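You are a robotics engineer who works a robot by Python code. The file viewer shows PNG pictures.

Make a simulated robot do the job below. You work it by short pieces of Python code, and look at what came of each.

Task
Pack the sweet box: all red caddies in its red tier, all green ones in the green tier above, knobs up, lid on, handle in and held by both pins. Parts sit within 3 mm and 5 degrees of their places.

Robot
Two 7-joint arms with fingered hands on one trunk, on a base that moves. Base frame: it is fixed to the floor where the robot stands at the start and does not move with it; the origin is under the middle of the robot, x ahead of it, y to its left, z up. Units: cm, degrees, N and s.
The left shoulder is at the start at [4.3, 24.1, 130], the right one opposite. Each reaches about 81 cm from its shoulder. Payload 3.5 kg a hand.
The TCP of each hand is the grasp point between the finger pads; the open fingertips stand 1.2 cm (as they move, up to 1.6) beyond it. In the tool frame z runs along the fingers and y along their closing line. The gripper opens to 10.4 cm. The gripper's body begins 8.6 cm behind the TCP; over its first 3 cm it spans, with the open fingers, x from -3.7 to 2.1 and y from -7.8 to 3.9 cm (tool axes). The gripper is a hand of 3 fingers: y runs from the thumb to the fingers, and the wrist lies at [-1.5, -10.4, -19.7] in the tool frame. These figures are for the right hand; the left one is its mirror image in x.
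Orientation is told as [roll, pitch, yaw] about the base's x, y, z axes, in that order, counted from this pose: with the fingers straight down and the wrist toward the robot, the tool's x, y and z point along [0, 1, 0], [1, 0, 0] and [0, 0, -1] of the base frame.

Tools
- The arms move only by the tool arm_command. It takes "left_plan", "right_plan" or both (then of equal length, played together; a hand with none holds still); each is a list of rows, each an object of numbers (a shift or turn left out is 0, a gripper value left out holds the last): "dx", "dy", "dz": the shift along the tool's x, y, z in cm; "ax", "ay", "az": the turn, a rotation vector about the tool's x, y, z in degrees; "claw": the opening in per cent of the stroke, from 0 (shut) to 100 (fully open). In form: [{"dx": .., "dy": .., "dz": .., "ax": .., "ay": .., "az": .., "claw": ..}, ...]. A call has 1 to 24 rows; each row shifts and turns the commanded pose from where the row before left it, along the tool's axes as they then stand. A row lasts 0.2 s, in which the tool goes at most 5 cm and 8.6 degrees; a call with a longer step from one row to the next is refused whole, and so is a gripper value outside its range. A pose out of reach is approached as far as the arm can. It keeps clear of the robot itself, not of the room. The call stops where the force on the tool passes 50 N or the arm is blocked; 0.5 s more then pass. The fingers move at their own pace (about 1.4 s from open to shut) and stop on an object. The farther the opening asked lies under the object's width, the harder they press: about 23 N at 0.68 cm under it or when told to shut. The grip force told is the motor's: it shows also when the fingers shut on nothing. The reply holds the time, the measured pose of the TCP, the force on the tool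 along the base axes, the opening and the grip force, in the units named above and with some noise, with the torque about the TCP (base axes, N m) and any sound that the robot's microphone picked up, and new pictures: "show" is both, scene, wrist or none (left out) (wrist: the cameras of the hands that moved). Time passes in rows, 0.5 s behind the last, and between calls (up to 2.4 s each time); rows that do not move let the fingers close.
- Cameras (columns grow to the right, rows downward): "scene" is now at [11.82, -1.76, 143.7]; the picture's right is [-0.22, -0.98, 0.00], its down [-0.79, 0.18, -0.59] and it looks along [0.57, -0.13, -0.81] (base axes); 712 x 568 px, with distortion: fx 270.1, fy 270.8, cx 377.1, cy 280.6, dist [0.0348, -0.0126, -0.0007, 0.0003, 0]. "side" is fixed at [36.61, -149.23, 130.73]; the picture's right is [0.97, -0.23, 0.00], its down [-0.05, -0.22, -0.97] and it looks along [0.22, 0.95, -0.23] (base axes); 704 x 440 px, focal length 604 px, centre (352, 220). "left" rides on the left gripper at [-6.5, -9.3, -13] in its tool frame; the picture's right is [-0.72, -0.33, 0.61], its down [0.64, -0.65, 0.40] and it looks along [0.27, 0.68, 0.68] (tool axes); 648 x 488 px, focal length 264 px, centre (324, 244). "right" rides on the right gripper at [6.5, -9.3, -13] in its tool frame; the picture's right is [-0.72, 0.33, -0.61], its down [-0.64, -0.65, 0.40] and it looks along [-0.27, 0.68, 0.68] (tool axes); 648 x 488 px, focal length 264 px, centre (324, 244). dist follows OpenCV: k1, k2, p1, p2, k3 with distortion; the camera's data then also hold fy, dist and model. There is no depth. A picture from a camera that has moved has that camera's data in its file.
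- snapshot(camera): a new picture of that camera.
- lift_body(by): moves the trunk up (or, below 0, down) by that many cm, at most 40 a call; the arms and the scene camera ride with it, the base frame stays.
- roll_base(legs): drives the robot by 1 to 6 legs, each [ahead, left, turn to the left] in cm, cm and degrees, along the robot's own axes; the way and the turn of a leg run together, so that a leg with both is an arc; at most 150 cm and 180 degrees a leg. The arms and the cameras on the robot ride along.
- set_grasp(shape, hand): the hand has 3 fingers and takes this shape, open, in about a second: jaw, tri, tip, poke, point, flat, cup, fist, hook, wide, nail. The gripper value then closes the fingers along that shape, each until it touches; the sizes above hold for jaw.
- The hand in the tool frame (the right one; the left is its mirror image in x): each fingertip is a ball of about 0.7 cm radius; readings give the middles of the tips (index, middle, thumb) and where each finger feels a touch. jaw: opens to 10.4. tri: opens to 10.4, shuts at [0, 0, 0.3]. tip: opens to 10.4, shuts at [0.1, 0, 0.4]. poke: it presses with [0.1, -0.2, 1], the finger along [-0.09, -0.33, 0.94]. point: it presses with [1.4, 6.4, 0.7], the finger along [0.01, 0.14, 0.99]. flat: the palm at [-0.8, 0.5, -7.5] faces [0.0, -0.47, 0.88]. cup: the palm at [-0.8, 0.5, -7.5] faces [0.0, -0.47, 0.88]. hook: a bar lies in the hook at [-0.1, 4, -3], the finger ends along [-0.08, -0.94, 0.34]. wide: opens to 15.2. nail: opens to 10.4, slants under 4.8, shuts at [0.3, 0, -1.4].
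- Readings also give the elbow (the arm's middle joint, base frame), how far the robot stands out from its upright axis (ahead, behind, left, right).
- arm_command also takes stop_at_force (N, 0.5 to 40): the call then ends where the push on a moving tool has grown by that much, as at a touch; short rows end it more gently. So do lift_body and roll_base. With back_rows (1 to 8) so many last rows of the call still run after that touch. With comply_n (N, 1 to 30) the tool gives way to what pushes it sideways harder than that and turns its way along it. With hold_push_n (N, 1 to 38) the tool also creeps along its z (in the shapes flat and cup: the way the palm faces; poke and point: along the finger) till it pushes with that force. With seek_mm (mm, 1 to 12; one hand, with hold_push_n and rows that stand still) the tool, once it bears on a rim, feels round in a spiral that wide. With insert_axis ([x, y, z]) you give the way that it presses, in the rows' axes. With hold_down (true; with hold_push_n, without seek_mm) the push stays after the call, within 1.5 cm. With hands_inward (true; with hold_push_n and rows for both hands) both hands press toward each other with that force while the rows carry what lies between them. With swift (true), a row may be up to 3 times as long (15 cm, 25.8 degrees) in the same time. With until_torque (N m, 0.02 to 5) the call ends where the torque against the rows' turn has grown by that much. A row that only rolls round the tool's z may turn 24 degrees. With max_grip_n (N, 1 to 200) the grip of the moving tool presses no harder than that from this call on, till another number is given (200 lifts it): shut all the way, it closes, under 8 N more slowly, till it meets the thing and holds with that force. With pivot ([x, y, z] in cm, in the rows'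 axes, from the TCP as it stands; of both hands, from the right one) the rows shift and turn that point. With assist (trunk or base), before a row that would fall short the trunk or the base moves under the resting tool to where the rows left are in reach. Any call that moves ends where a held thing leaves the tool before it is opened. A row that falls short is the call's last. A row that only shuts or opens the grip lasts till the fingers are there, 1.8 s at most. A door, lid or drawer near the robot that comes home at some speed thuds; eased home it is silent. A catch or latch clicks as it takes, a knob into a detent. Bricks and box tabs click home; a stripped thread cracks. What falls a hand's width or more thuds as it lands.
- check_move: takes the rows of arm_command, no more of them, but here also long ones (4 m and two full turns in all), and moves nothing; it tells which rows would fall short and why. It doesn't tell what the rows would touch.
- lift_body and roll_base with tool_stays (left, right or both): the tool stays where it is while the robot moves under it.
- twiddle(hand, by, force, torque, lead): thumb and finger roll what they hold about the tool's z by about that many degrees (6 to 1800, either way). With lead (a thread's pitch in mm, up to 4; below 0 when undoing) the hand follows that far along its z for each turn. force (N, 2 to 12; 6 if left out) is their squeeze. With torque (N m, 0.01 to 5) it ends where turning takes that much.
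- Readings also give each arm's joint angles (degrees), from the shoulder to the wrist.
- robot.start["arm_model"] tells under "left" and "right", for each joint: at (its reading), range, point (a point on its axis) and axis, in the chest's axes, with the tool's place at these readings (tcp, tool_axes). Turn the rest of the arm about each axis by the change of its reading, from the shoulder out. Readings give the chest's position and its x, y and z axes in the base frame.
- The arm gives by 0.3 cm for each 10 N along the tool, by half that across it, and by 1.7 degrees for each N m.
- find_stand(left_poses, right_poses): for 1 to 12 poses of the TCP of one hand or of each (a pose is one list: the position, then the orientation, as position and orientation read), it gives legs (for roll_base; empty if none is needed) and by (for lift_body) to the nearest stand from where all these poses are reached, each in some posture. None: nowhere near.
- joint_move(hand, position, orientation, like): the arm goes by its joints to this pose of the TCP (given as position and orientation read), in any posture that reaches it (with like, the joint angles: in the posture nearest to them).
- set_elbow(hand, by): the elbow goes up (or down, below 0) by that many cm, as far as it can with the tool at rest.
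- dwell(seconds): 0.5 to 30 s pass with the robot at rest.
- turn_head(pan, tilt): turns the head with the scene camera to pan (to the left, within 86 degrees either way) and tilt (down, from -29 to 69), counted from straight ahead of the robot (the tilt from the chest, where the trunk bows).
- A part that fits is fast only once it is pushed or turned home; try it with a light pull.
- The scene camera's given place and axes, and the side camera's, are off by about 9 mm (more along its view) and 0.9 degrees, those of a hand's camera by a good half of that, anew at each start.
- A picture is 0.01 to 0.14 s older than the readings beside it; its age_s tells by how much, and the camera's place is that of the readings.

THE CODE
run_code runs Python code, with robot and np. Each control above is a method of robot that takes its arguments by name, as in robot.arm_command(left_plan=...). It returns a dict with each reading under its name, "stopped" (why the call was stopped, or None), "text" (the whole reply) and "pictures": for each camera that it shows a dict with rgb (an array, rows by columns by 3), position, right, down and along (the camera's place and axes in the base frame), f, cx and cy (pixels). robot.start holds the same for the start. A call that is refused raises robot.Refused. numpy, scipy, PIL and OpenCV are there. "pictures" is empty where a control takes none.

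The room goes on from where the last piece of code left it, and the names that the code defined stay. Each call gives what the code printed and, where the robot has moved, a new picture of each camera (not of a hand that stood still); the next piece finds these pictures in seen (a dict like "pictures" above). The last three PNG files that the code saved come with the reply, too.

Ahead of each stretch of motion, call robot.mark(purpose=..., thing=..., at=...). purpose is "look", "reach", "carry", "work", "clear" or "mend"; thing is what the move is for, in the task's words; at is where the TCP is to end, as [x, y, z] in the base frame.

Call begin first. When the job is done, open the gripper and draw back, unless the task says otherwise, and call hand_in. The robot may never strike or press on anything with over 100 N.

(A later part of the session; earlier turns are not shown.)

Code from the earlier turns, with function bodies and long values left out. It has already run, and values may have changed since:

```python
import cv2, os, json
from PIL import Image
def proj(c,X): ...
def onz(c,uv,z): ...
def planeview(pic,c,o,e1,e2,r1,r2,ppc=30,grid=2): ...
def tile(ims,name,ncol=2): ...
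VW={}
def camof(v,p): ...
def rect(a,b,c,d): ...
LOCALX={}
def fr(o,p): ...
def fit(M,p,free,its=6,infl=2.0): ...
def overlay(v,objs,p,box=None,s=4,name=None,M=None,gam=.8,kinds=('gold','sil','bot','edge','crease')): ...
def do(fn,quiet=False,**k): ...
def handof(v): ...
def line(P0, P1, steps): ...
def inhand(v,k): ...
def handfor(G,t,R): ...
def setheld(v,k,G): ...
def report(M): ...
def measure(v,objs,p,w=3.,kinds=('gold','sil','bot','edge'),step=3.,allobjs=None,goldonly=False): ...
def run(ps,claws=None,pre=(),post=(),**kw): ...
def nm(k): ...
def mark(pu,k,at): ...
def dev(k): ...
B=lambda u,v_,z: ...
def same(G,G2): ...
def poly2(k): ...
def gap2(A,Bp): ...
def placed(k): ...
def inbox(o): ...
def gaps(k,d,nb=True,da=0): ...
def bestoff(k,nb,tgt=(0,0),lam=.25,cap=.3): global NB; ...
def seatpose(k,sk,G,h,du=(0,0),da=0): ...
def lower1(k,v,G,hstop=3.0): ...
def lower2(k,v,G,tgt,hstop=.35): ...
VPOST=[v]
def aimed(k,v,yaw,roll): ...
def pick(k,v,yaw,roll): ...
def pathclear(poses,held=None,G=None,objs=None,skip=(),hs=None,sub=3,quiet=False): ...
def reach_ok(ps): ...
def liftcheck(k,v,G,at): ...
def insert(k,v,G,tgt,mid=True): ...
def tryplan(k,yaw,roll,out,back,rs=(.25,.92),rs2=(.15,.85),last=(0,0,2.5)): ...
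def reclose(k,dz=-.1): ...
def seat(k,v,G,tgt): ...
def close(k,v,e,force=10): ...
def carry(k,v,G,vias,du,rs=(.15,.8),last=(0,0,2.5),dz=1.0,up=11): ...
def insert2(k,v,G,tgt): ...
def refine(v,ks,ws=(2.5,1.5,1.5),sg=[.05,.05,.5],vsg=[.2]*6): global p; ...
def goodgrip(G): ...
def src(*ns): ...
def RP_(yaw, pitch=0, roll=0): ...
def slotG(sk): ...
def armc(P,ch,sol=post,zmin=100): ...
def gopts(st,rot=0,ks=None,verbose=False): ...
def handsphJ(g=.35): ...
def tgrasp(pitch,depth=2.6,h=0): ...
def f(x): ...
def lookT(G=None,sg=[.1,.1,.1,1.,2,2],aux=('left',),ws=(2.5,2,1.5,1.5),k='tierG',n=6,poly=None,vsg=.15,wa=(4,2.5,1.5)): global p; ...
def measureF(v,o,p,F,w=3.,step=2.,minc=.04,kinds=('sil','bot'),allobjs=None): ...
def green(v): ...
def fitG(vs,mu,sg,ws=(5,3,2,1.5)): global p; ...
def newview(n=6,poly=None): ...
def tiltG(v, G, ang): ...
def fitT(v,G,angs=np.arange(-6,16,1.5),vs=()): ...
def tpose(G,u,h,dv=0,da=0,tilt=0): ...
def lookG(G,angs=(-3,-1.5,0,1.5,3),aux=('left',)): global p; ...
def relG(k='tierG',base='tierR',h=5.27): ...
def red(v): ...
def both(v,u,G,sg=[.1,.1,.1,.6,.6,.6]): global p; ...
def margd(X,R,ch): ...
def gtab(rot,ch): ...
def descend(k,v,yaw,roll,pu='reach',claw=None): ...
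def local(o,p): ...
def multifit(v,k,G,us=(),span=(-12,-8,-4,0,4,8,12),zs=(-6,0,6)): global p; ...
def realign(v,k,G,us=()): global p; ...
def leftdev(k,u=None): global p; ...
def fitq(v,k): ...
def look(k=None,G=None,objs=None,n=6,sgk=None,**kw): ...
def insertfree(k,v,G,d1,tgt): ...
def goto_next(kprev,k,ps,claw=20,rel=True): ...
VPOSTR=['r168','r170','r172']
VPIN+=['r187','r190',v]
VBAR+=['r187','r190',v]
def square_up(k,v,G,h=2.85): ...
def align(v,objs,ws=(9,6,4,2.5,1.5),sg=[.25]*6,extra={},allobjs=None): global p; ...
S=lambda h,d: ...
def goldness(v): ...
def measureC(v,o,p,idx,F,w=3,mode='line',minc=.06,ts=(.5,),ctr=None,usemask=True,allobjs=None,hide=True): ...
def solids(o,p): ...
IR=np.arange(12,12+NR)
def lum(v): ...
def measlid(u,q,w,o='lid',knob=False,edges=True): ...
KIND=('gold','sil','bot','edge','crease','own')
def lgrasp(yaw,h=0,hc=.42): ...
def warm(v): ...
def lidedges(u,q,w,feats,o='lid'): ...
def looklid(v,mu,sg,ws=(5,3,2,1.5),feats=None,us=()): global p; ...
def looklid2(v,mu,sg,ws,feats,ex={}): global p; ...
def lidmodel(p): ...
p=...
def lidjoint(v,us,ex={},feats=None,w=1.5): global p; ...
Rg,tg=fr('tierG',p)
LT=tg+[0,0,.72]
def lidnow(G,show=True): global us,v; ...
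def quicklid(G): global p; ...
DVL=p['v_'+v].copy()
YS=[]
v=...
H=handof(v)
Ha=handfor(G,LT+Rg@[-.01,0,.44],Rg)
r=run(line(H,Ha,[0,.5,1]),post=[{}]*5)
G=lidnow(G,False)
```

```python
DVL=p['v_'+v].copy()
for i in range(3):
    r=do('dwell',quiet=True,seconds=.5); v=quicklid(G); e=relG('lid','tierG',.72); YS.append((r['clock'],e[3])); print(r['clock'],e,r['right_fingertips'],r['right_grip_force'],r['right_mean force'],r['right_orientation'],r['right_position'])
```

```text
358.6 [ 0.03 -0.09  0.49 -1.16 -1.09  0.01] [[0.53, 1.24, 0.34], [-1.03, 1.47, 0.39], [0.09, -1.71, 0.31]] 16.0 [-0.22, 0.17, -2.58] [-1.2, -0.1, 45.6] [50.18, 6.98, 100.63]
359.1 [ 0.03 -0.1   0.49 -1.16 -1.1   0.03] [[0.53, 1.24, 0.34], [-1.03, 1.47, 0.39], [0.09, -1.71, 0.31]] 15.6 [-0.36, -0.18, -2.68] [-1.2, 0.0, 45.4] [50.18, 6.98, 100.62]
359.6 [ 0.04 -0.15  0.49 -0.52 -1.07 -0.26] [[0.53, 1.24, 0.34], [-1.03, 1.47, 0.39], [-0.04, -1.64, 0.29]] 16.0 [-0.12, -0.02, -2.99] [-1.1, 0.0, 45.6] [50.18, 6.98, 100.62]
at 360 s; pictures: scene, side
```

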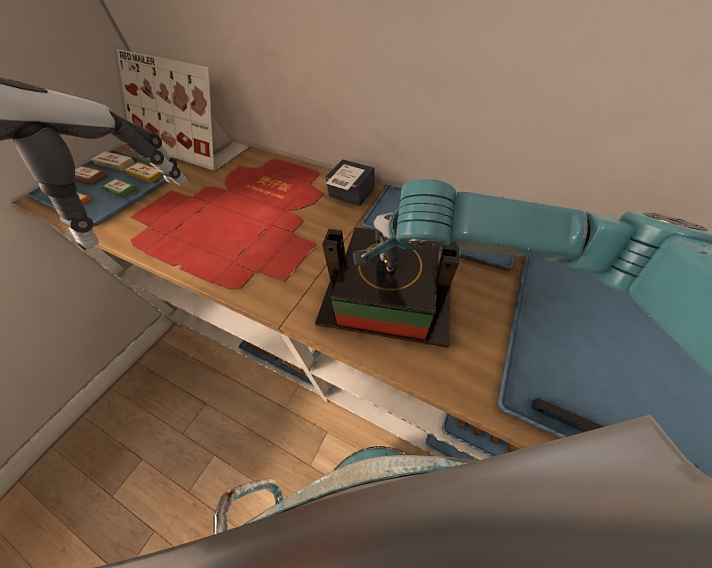

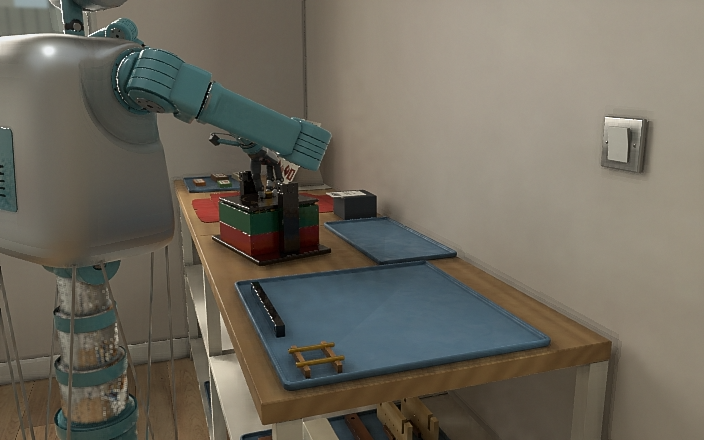

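```python
G=inhand(v,'lid'); H=handof(v); Ha=handfor(G,LT+Rg@[0,-.02,.45],Rg); Hb=handfor(G,LT+Rg@[0,-.02,-.02],Rg)
r=run([H,Ha]+line(Ha,Hb,[.5,1]),post=[{},{}])
G=lidnow(G)
```

```text
arm_command t 360.7 stop None | [50.02, 7.23, 100.26] [-0.2, -0.2, 46.0] F [-0.1, -0.01, -3.17] open 1.43 grip 15.9 
   q [62.2, 35.6, -72.6, 117.4, 30.8, -87.9, 71.2] elb [55.25, -26.61, 116.49] tips [[0.53, 1.24, 0.34], [-1.03, 1.47, 0.39], [-0.04, -1.64, 0.29]] chest [10.19, -15.26, 129.64]
   > right_touch: [[0.42, 0.94, 0.31], [-0.92, 1.14, 0.26], [-0.07, -1.29, 0.29]]
   > right joints allow a turn about the tool's z of: [110.0, -220.0]
    r282/lid:0+33g/0.03 r282/lid:0+14g/0.14 r282/lid:0+29g/0.04
    lid [50.31  6.76 99.53 21.35 -0.13 -0.1 ] sd [0.01 0.01 0.01 0.11 0.18 0.15] in hand [-0.38 -0.03  0.91] [9.71 0.72 6.4  1.2  1.7  0.15]
    r282/lid:0+33g/0.06 r282/lid:0+14g/0.12 r282/lid:0+29g/0.05 r282/stand:250+0g/0.12 lx283/lid:0+36g/0.07 lx283/lid:34+0g/0.12 lx283/tierR:69+0g/0.22 lx283/stand:138+0g/0.27 lx283/tierG:78+0g/0.29 sx284/lid:0+16g/0.08 sx284/lid:38+0g/0.28 sx284/tierR:32+0g/0.28 sx284/stand:123+0g/0.13 sx284/tierG:36+0g/0.18 sx285/lid:17+0g/0.33 sx285/tierR:29+0g/0.31 sx285/stand:79+0g/0.36 sx285/tierG:34+0g/0.35
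   lid [50.29  6.86 99.42 21.48 -0.18  0.04] sd [0.01 0.01 0.02 0.1  0.13 0.11] 
   rel [-0.1   0.04  0.04  0.09 -0.15  0.11] in hand [-0.39 -0.03  0.9 ] [9.71 0.72 6.4  1.2  1.7  0.15] [ 0.05 -0.    0.14  0.04 -0.24 -0.07]
at 361 s; pictures: scene, right, side, b.png
```

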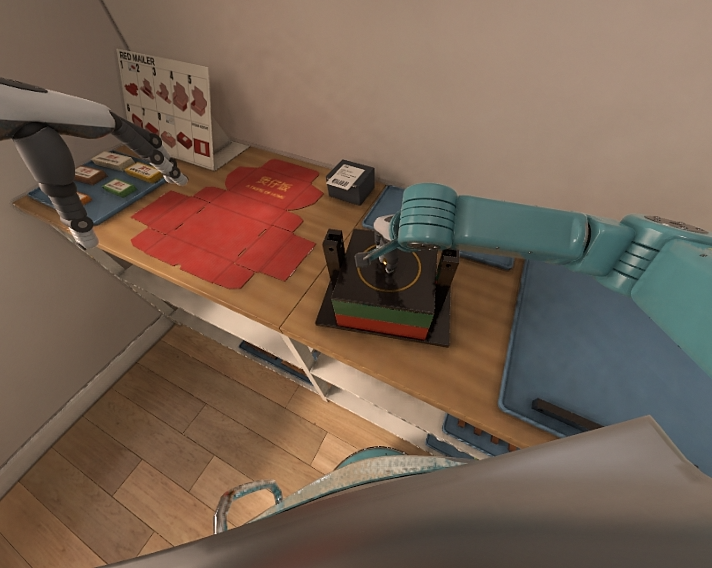

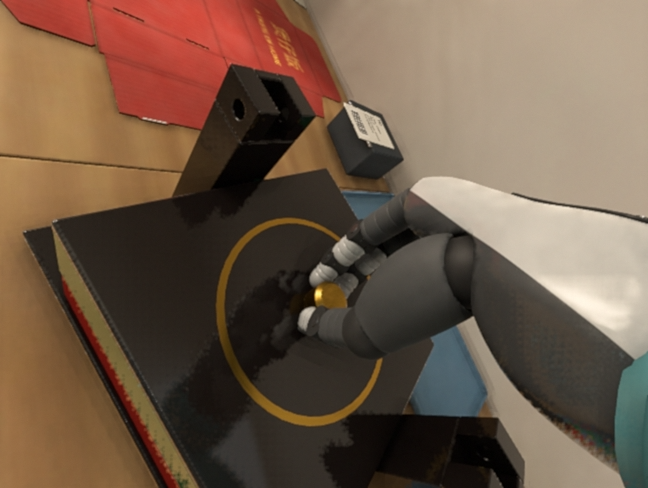

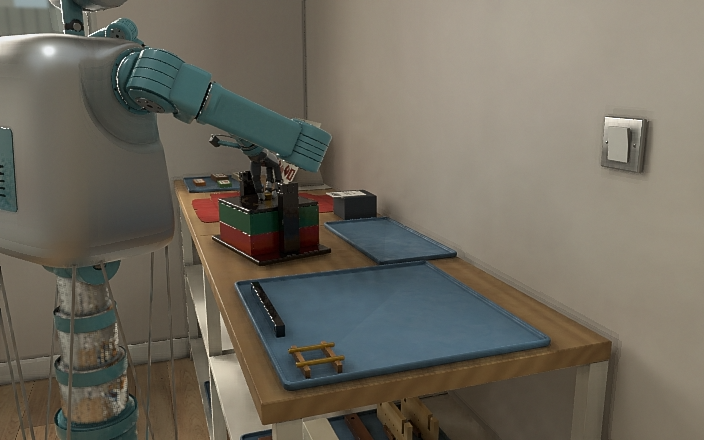

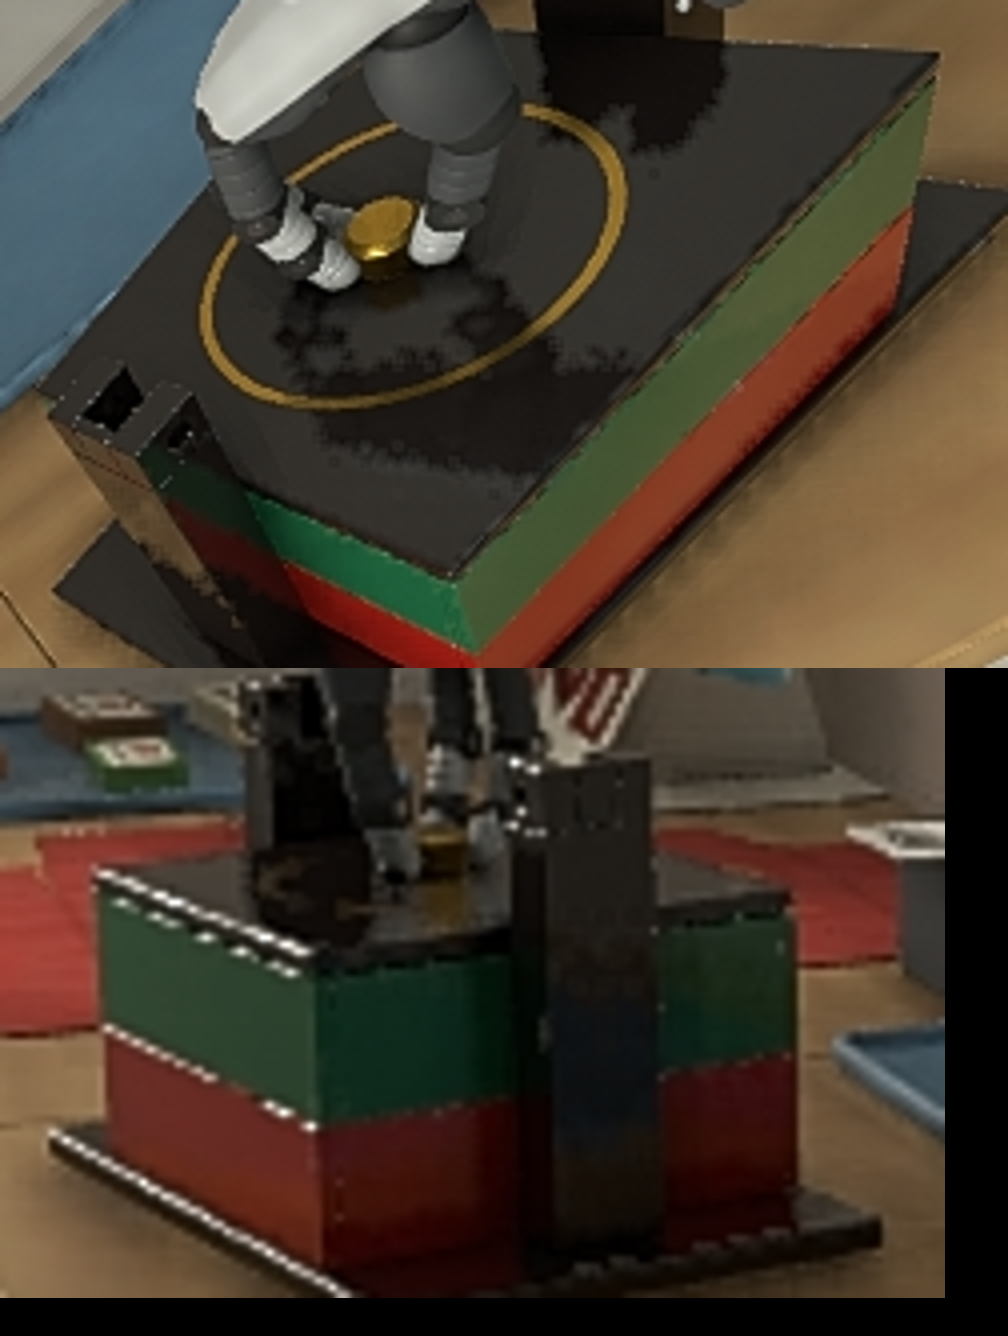

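```python
VPOST.append(v); VPOSTR.append(v)
H=handof(v); Hb=(H[0]+Rg@[.03,0,-.22],H[1])
r=run(line(H,Hb,[0,.5,1]),post=[{},{},{}])
G=lidnow(G)
```

```text
arm_command t 361.8 stop None | [49.94, 7.16, 100.19] [-0.2, -0.3, 46.0] F [0.59, -0.22, -0.63] open 1.43 grip 15.8 
   q [62.0, 35.6, -72.6, 117.3, 30.6, -87.7, 71.2] elb [55.04, -26.93, 116.35] tips [[0.53, 1.24, 0.34], [-1.03, 1.47, 0.39], [-0.04, -1.64, 0.29]] chest [10.17, -15.27, 129.64]
   > right_touch: [[0.45, 0.81, 0.41], [-0.84, 1.15, 0.37], [-0.15, -1.34, 0.37]]
   > right joints allow a turn about the tool's z of: [110.0, -220.0]
    r286/lid:0+33g/0.04 r286/lid:0+14g/0.13 r286/lid:0+30g/0.06
    lid [50.32  6.71 99.35 21.49  0.1   0.12] sd [0.01 0.01 0.01 0.11 0.18 0.14] in hand [-0.38 -0.03  0.9 ] [9.71 0.72 6.4  1.2  1.7  0.15]
    r286/lid:0+33g/0.06 r286/lid:0+14g/0.09 r286/lid:0+30g/0.06 r286/stand:251+0g/0.13 lx287/lid:0+37g/0.07 lx287/lid:32+0g/0.14 lx287/tierR:69+0g/0.23 lx287/stand:145+0g/0.25 lx287/tierG:78+0g/0.29 sx288/lid:0+14g/0.07 sx288/lid:36+0g/0.24 sx288/tierR:32+0g/0.32 sx288/stand:125+0g/0.15 sx288/tierG:36+0g/0.16 sx289/lid:17+0g/0.23 sx289/tierR:30+0g/0.36 sx289/stand:77+0g/0.33 sx289/tierG:34+0g/0.32
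   lid [50.31  6.87 99.32 21.52  0.08  0.21] sd [0.01 0.01 0.02 0.1  0.13 0.11] 
   rel [-0.08  0.04 -0.06  0.13  0.15  0.17] in hand [-0.38 -0.03  0.9 ] [9.71 0.72 6.4  1.2  1.7  0.15] [ 0.06 -0.09  0.11  0.01 -0.17 -0.01]
at 362 s; pictures: scene, side, b.png
```

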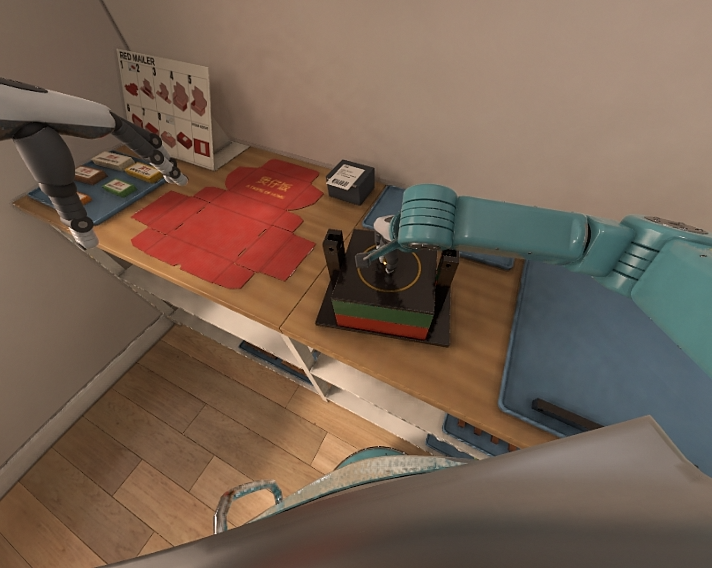

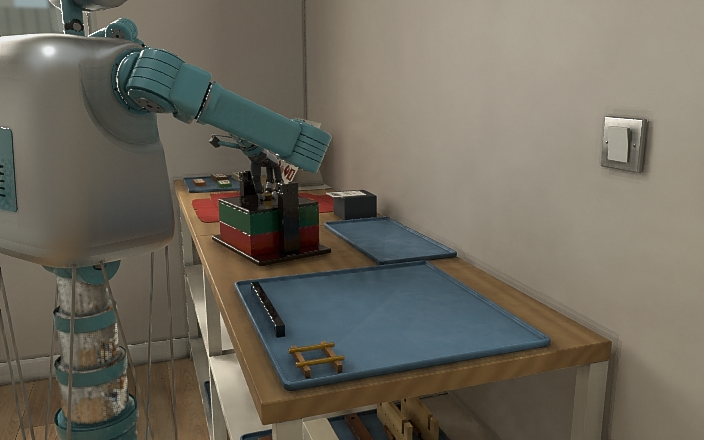

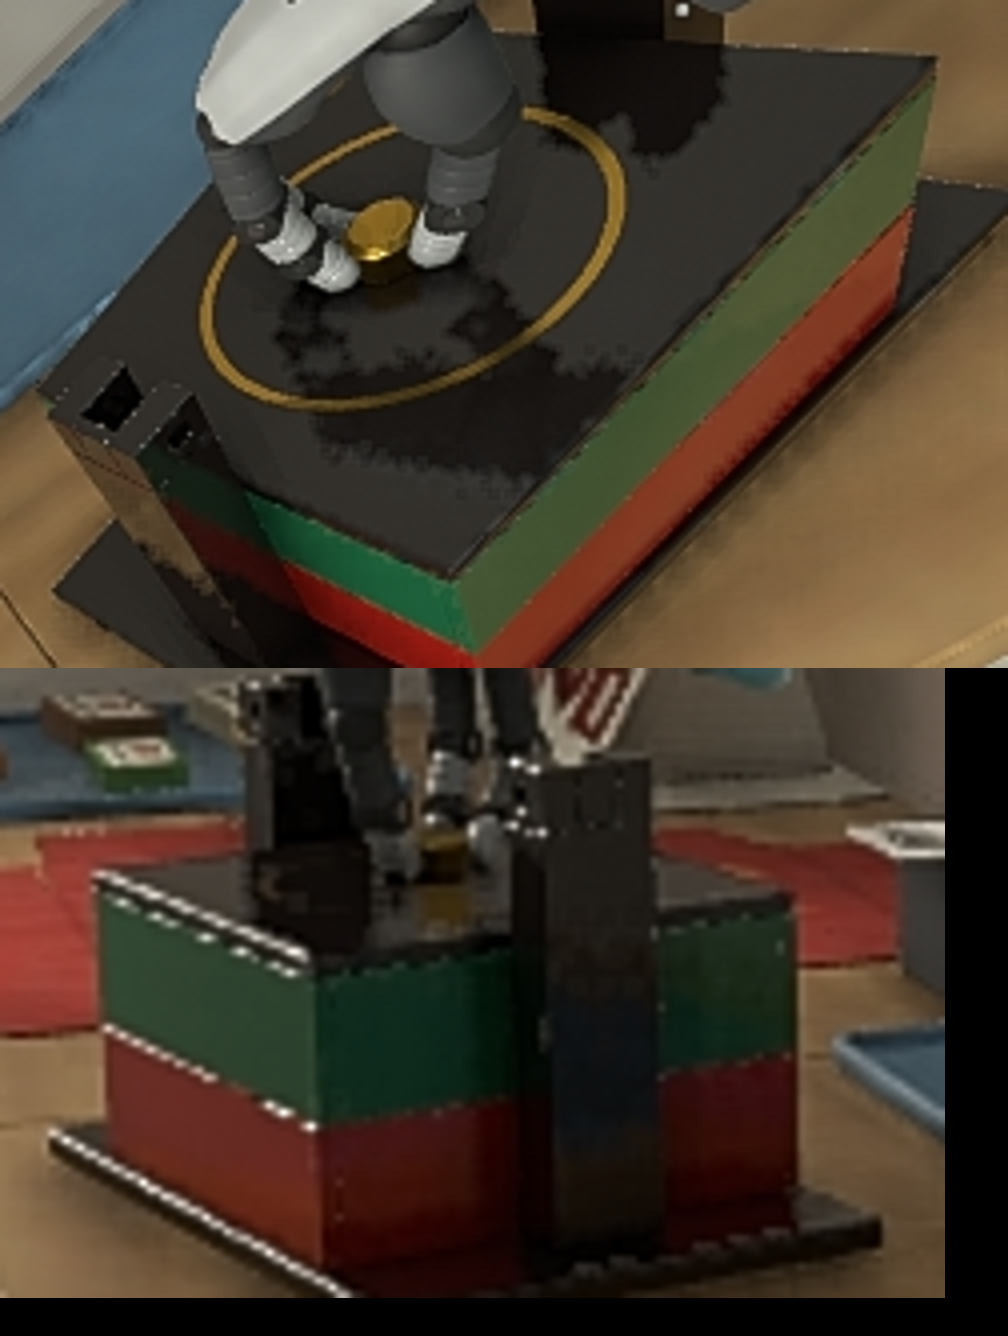

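```python
H=handof(v); Hb=(H[0]+[0,0,-.28],H[1]); mark('work','lid',Hb[0])
r=run(line(H,Hb,[0,.5,1]),post=[{},{}])
G=lidnow(G,False)
```

```text
arm_command t 362.7 stop None | [49.95, 7.15, 100.19] [-0.1, -0.4, 46.0] F [-1.24, 1.1, 3.44] open 1.43 grip 15.8 
   q [61.9, 35.8, -72.6, 117.3, 30.6, -87.5, 71.1] elb [54.98, -27.02, 116.3] tips [[0.53, 1.24, 0.34], [-1.03, 1.47, 0.39], [-0.04, -1.64, 0.29]] chest [10.04, -15.39, 129.68]
   > right_touch: [[0.49, 0.86, 0.51], [-0.9, 1.16, 0.28], [-0.12, -1.46, 0.41]]
   > right joints allow a turn about the tool's z of: [110.0, -220.0]
    r290/lid:0+33g/0.04 r290/lid:0+13g/0.11 r290/lid:0+30g/0.06
    lid [50.34  6.79 99.39 21.49  0.1   0.17] sd [0.01 0.01 0.01 0.11 0.18 0.15] in hand [-0.37 -0.03  0.89] [9.71 0.72 6.4  1.2  1.7  0.15]
    r290/lid:0+33g/0.06 r290/lid:0+14g/0.15 r290/lid:0+30g/0.06 r290/stand:251+0g/0.13 lx291/lid:0+36g/0.05 lx291/lid:32+0g/0.16 lx291/tierR:69+0g/0.24 lx291/stand:155+0g/0.24 lx291/tierG:78+0g/0.25 sx292/lid:0+15g/0.06 sx292/lid:34+0g/0.28 sx292/tierR:32+0g/0.29 sx292/stand:125+0g/0.15 sx292/tierG:39+0g/0.20 sx293/lid:16+0g/0.30 sx293/tierR:30+0g/0.35 sx293/stand:77+0g/0.33 sx293/tierG:34+0g/0.33
   lid [50.31  6.87 99.32 21.49  0.08  0.2 ] sd [0.01 0.01 0.02 0.1  0.13 0.11] 
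   rel [-0.08  0.03 -0.06  0.1   0.14  0.15] in hand [-0.38 -0.03  0.89] [9.71 0.72 6.4  1.2  1.7  0.15] [ 0.04 -0.    0.1  -0.01 -0.12 -0.03]
at 363 s; pictures: scene, side
```

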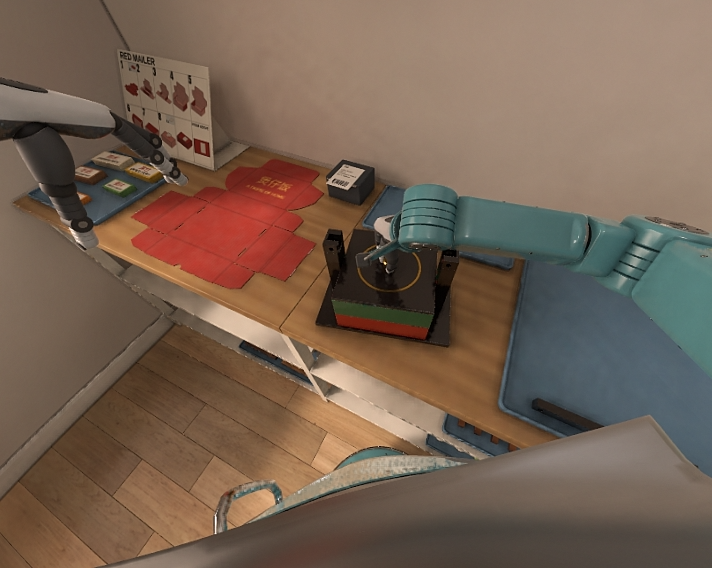

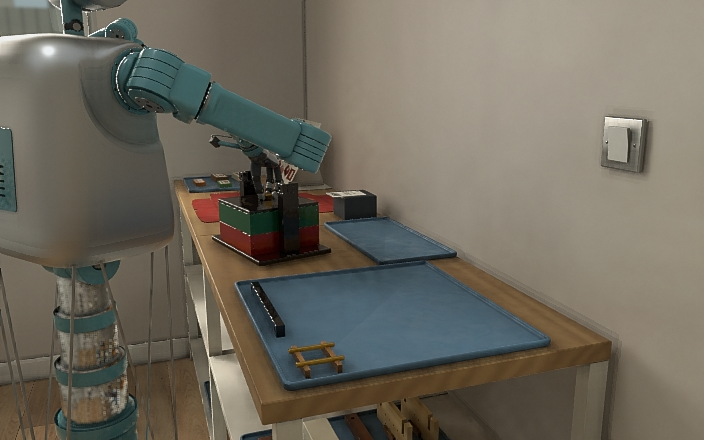

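```python
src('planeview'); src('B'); print(VPOST,VPOSTR,VBAR,VPIN); print(p['sdim'])
def gam(im,g=.55): return (255*(np.asarray(im,float)/255)**g).astype(np.uint8)
def zoom(u,box,s,g=.6):
    im=Image.fromarray(gam(np.clip(VW[u].pic['rgbf'],0,255),g)).crop(box); return np.array(im.resize((int(im.width*s),int(im.height*s)),Image.BICUBIC))
tile([zoom(v,(200,50,330,170),7),zoom(v,(400,400,540,488),7)],'a.png',1)
```

```text
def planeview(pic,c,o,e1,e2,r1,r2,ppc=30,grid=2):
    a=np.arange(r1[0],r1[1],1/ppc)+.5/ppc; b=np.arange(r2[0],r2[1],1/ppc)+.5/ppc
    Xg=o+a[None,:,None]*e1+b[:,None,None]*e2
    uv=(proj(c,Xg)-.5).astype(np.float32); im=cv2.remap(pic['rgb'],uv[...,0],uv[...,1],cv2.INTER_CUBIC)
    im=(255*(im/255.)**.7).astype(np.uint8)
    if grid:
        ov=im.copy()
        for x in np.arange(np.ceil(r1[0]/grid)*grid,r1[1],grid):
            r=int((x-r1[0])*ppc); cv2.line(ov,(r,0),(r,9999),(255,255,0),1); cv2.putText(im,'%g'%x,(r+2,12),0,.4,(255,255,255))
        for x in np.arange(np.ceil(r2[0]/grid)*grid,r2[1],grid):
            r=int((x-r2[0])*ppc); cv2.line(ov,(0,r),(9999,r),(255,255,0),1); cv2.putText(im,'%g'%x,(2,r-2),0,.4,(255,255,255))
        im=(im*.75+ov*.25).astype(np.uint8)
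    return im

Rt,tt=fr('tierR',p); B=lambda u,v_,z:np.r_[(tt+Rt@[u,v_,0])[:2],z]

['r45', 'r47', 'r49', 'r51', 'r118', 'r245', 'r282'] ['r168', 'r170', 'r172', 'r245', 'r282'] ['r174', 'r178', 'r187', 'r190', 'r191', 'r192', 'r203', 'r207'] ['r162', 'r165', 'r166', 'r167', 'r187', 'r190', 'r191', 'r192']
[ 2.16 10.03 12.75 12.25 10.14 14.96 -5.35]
at 363 s; pictures: a.png
```

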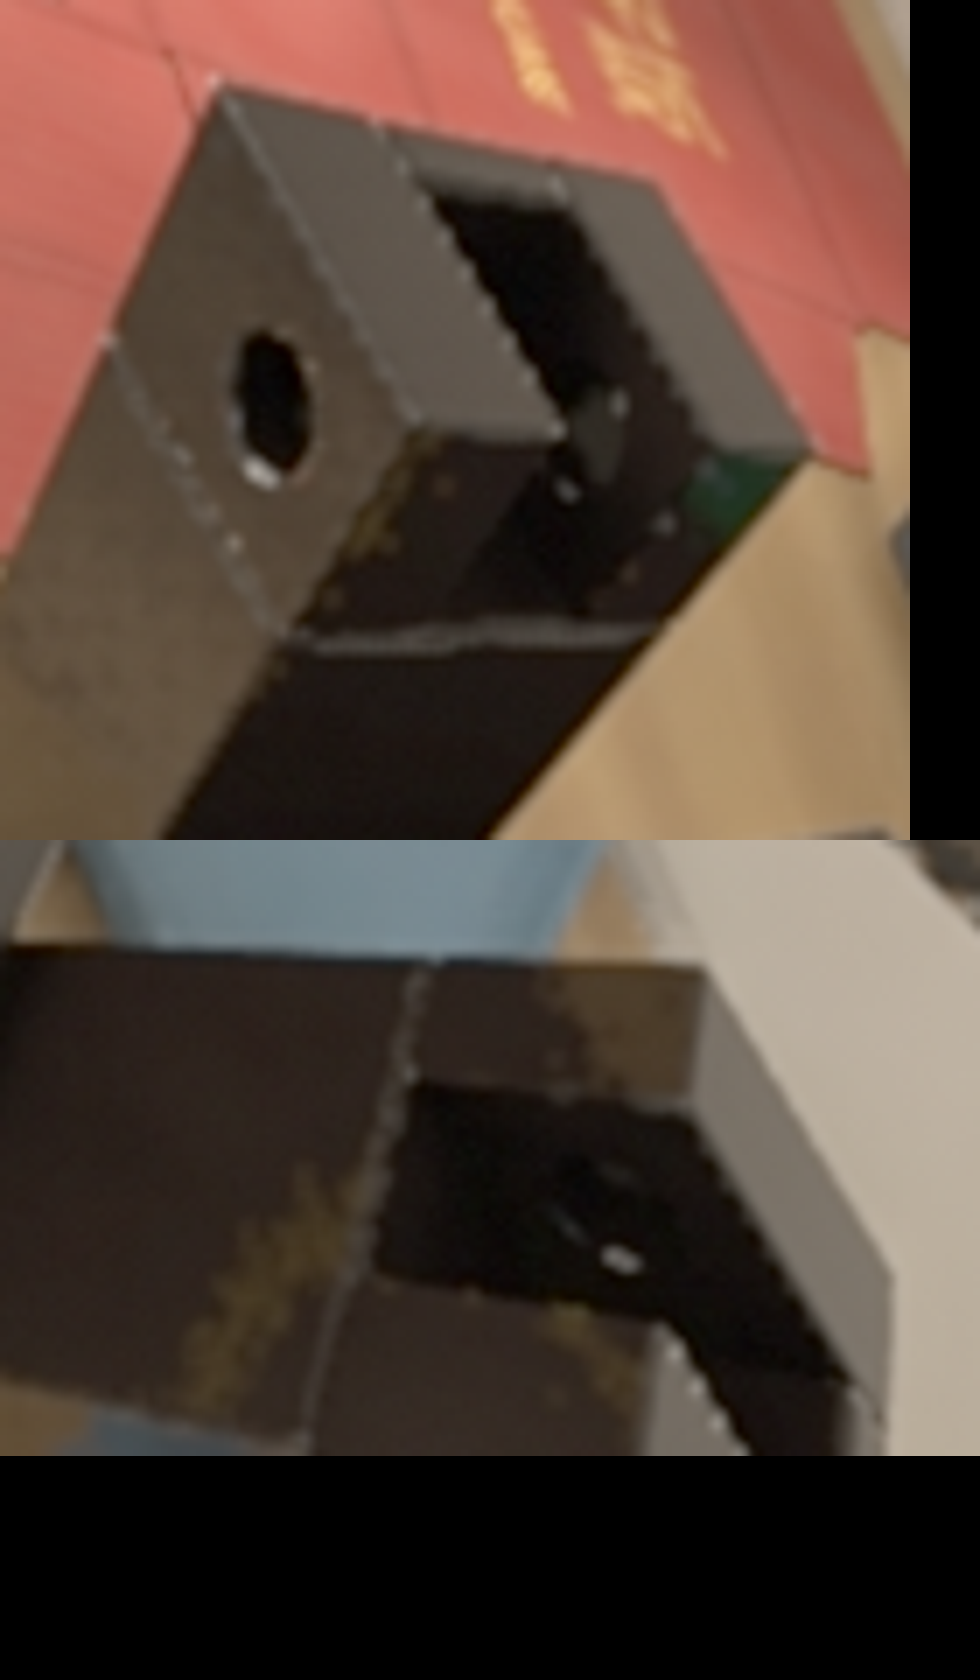

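```python
Rt,tt=fr('tierR',p); eu,ev,ez=Rt.T; ZT=tt[2]+p['sdim'][3]; print(ZT)
def pv(u,o,e1,e2,r1,r2,ppc=110,grid=.5,g=.6):
    pic={'rgb':gam(np.clip(VW[u].pic['rgbf'],0,255),g)}; return planeview(pic,camof(u,p),o,e1,e2,r1,r2,ppc,grid)
ims=[]
for u in (v,'r245'):
    ims.append(pv(u,B(-2.16,0,ZT),ev,-ez,(9.3,13.5),(-.6,3.2),g=.75))
    ims.append(pv(u,B(0,0,ZT),eu,ev,(-2.6,2.6),(9.5,13.3),g=.75))
    ims.append(pv(u,B(0,10.03,ZT),eu,-ez,(-2.6,2.6),(-.6,3.2),g=.6))
tile(ims,'a.png',3)
ims=[]
for u in (v,'r245'):
    ims.append(pv(u,B(0,0,ZT),eu,-ev,(-2.6,2.6),(9.5,13.3),g=.75))
    ims.append(pv(u,B(0,-10.03,ZT),eu,-ez,(-2.6,2.6),(-.6,3.2),g=.6))
    ims.append(pv(u,B(.85,0,ZT),-ev,-ez,(9.3,13.5),(-.6,3.2),g=.5))
tile(ims,'b.png',3)
```

```text
105.63766054768456
at 363 s; pictures: a.png, b.png
```

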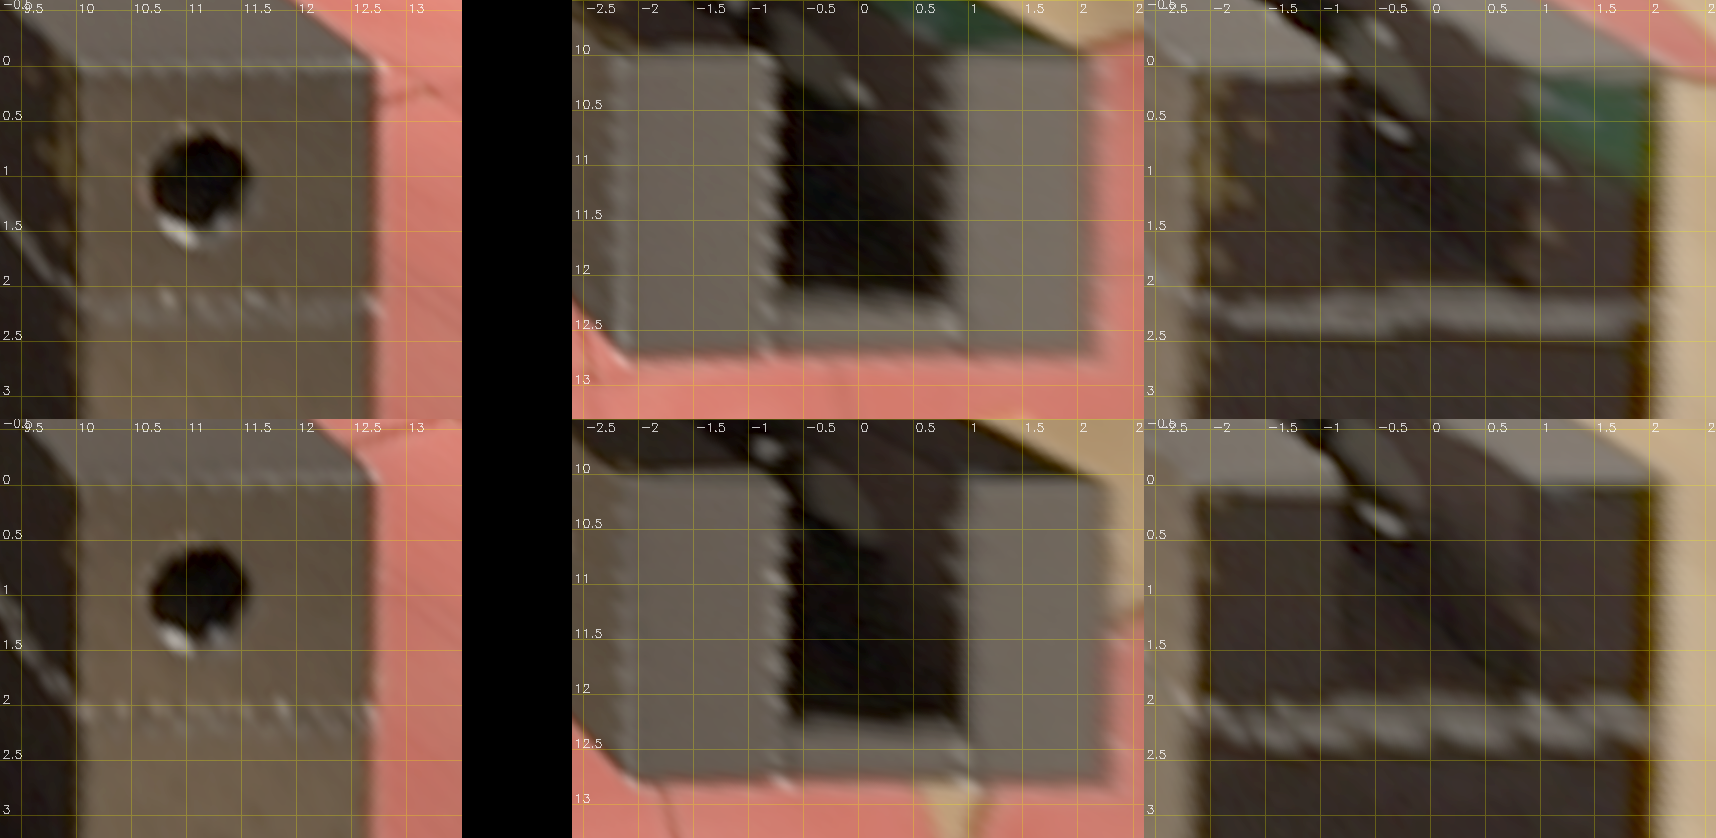

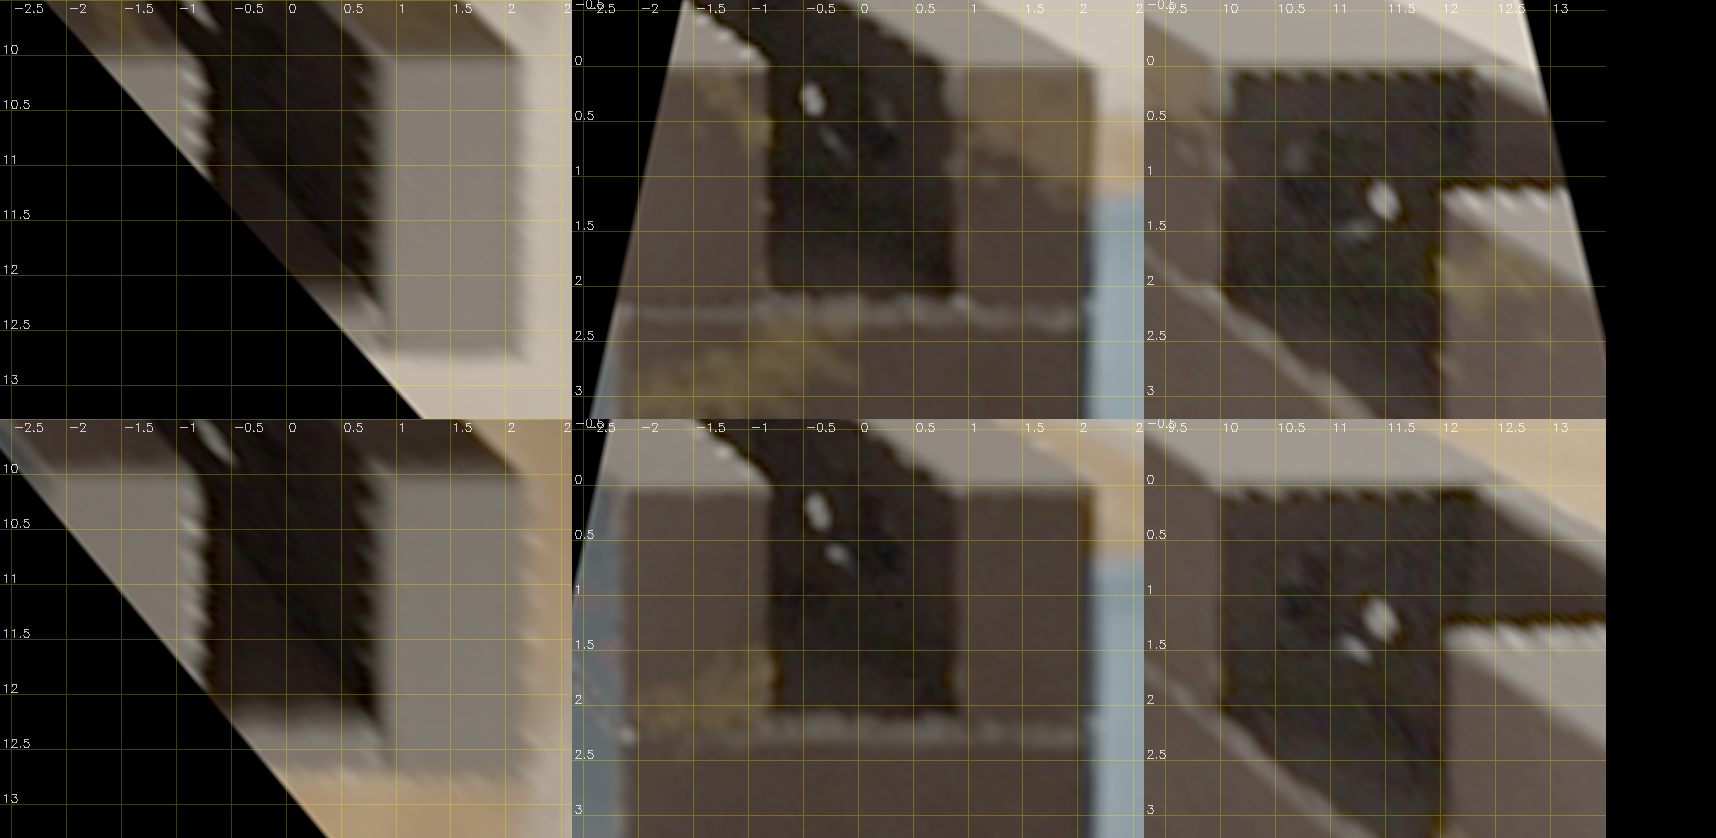

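```python
ims=[]
for u in VBAR:
    c=camof(u,p); uv=proj(c,np.array([[43,-28,88],[46,-54,88]])); print(u,np.round(c['t'],1),np.round(uv),p['v_'+u])
    im=zoom(u,(0,0,648,488),1,.7); cv2.putText(im,u,(5,20),0,.7,(255,255,255),2); ims.append(im)
tile(ims,'a.png',3)
```

```text
r174 [ 47.7 -52.6 106.5] [[298. 168.]
 [ 18. 403.]] [ 0.05 -0.13  0.06 -0.18 -0.01 -0.09]
r178 [ 47.5 -52.6 103.7] [[314. 153.]
 [  7. 407.]] [-0.01  0.06  0.25 -0.1   0.17 -0.13]
r187 [ 61.9 -65.  106.3] [[374. 171.]
 [224. 140.]] [ 0.09  0.02  0.06 -0.05 -0.09 -0.  ]
r190 [ 62.3 -65.  102.8] [[389. 159.]
 [240. 112.]] [ 0.19 -0.    0.14  0.   -0.15  0.02]
r191 [ 62.1 -65.1 102.8] [[390. 160.]
 [241. 114.]] [ 0.18 -0.02  0.09 -0.13 -0.02  0.08]
r192 [ 62.3 -65.1 107.6] [[365. 175.]
 [215. 146.]] [ 0.13 -0.02  0.03  0.01  0.04  0.  ]
r203 [ 49.9 -38.7 106.4] [[   34.   169.]
 [-1738.  2731.]] [-0.11  0.01  0.01 -0.03  0.22  0.03]
r207 [ 50.2 -38.8 103.8] [[   33.   135.]
 [-8054. 10572.]] [ 0.1  -0.13  0.03 -0.23 -0.01 -0.03]
at 363 s; pictures: a.png
```

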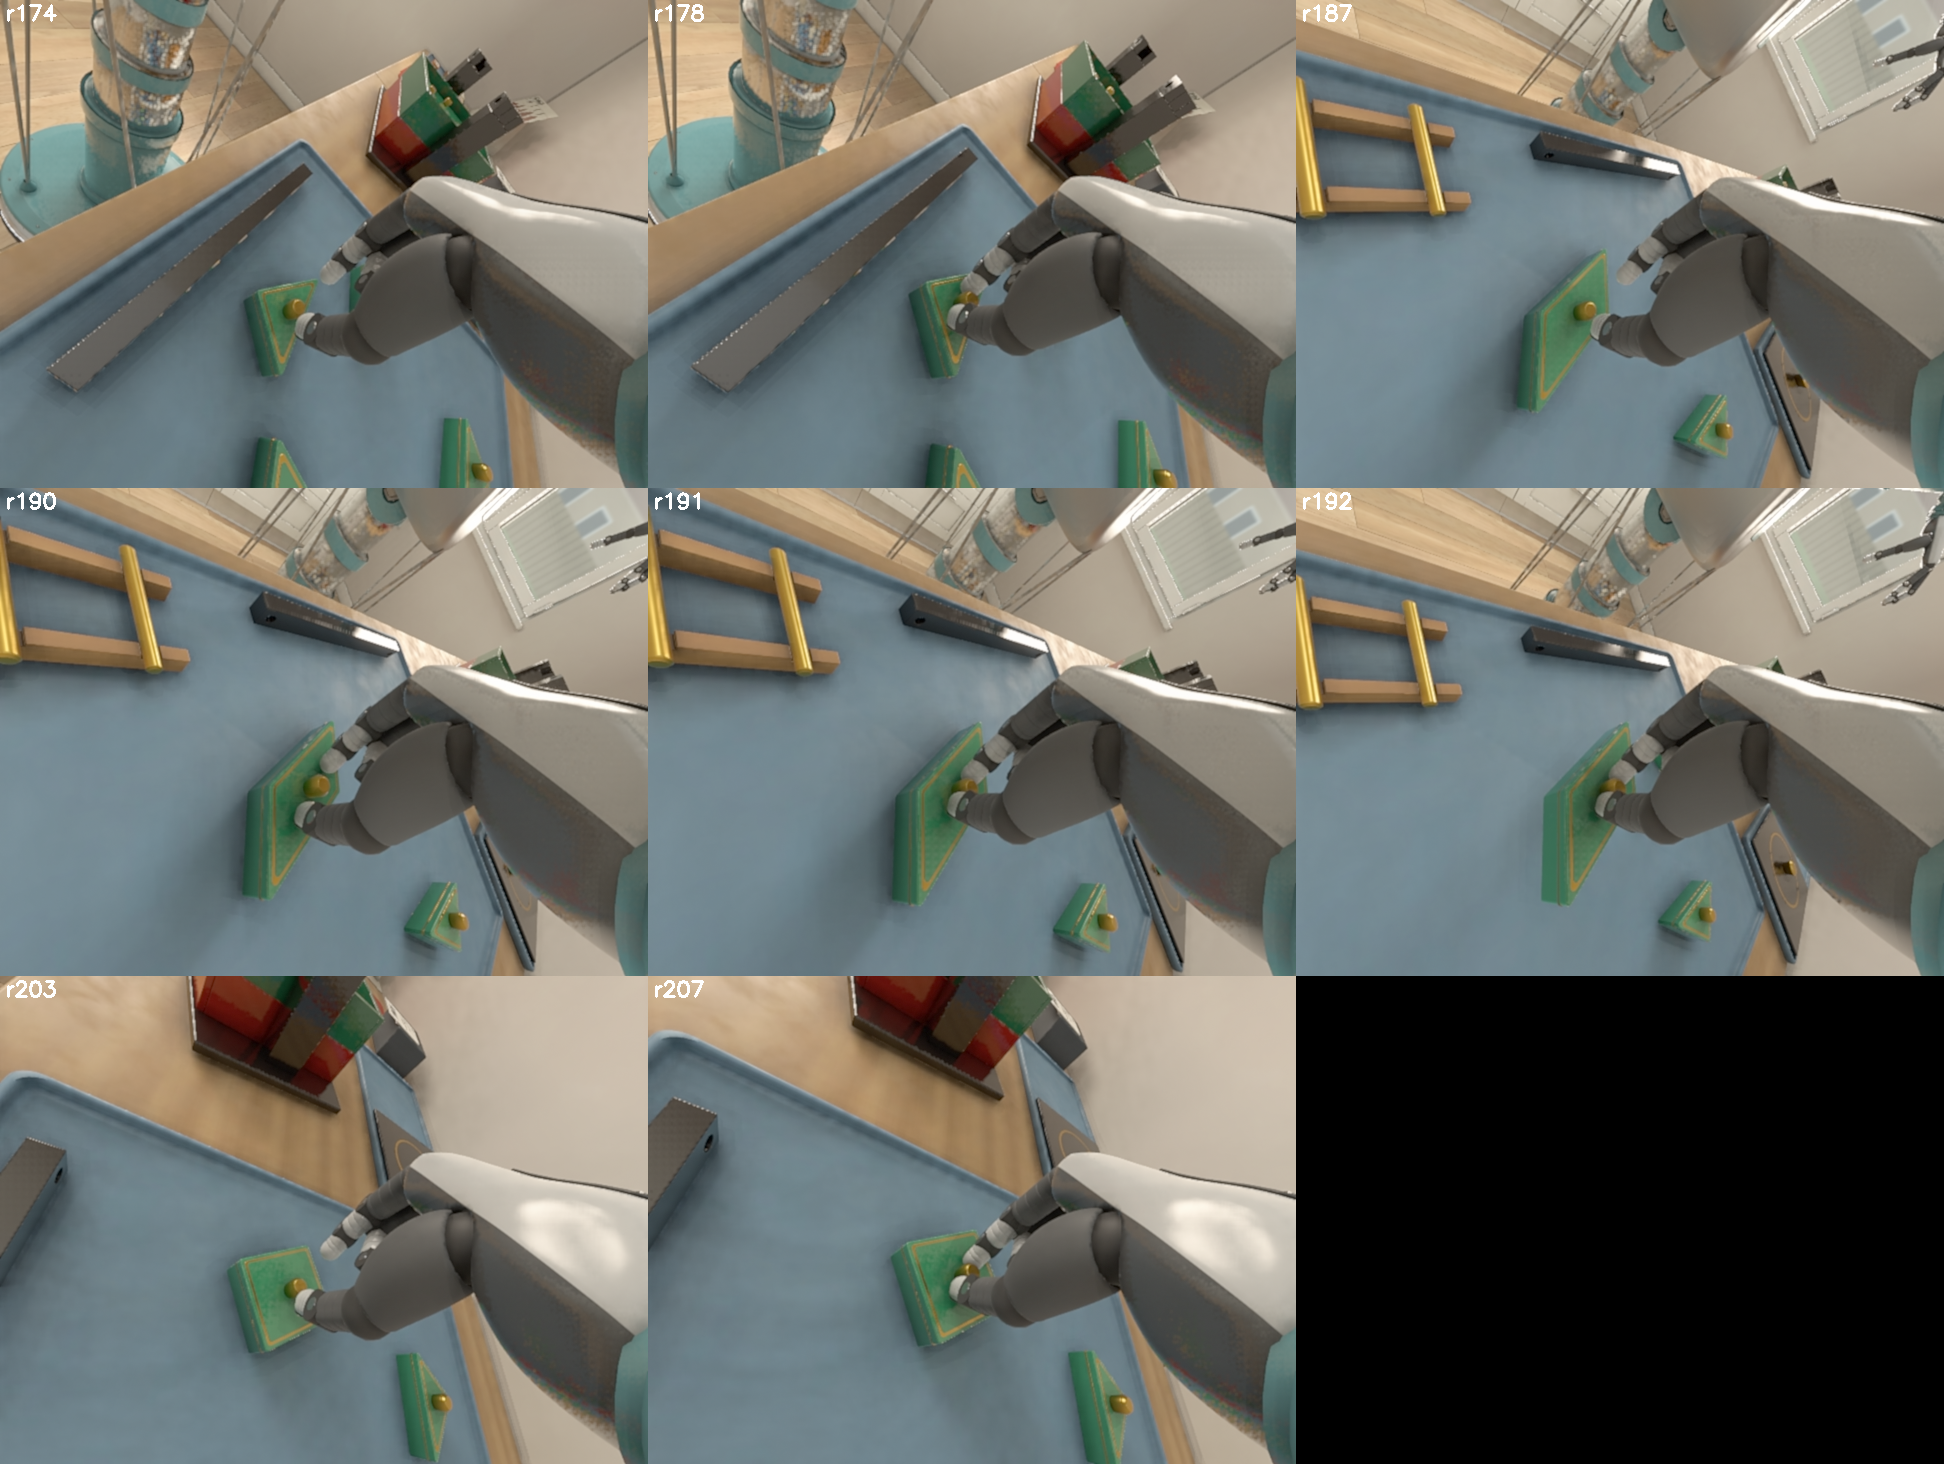

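```python
NH=16
def barmodel(p):
    a,L,h,hv,hd,hr=p['hdim']; an=np.linspace(0,2*np.pi,NH,endpoint=False); ex=[]
    for su in (-1,1):
        for sv_ in (-1,1):
            P3=np.c_[np.full(NH,su*a),sv_*hv+hr*np.cos(an),-hd+hr*np.sin(an)]; ex.append(np.stack([P3,np.roll(P3,-1,0)],1))
    return [(rect(-a,a,-L,L),-h,0)],np.concatenate(ex),'own'
LOCALX['bar']=barmodel
c=camof('r174',p); E=np.array([onz(c,np.array(x,float),89.2) for x in [(48,368),(76,391),(303,164),(312,172)]]); print(E)
a_=E[:2].mean(0); b_=E[2:].mean(0); d=b_-a_; print(np.linalg.norm(d))
p['hdim']=np.array([.78,12.05,1.9,11.1,.95,.47]); p['bar']=np.r_[(a_+b_)/2,np.degrees(np.arctan2(d[1],d[0]))-90]; print(p['bar'])
def blue(u):
    f=VW[u].pic['rgbf']; return (f[...,2]-f[...,0])/255
for w in (5,3,2,1.5):
    M=[m for u in VBAR for m in measure(u,['bar'],p,w,kinds=('sil','bot','crease'),allobjs=['bar'])]
    p,SD=fit(M,p,{'bar':(None,[.5,.5,.5,2]),'hdim':(None,[.2,.3,.3,0,0,0])})
report(M); print(p['bar'],p['hdim'],SD)
ims=[overlay(u,['bar'],p,None,s,kinds=KIND) for u,s in (('r178',3),('r190',6),('r207',6))]; tile(ims,'a.png',2)
```

```text
[[ 45.65 -52.63  89.2 ]
 [ 47.17 -52.57  89.2 ]
 [ 43.14 -28.47  89.2 ]
 [ 44.37 -28.09  89.2 ]]
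24.46624032690489
[ 45.08 -40.44  89.2    6.22]
    r174/bar:304+0g/0.52 r178/bar:338+0g/0.51 r187/bar:144+0g/0.21 r190/bar:145+0g/0.33 r191/bar:145+0g/0.23 r192/bar:129+0g/0.36 r203/bar:57+0g/0.22 r207/bar:77+0g/0.67
[ 45.17 -40.54  89.46   6.  ] [ 0.76 12.15  2.12 11.1   0.95  0.47] {'bar': array([0.  , 0.01, 0.01, 0.02]), 'hdim': array([0.  , 0.01, 0.02, 0.  , 0.  , 0.  ])}
at 363 s; pictures: a.png
```

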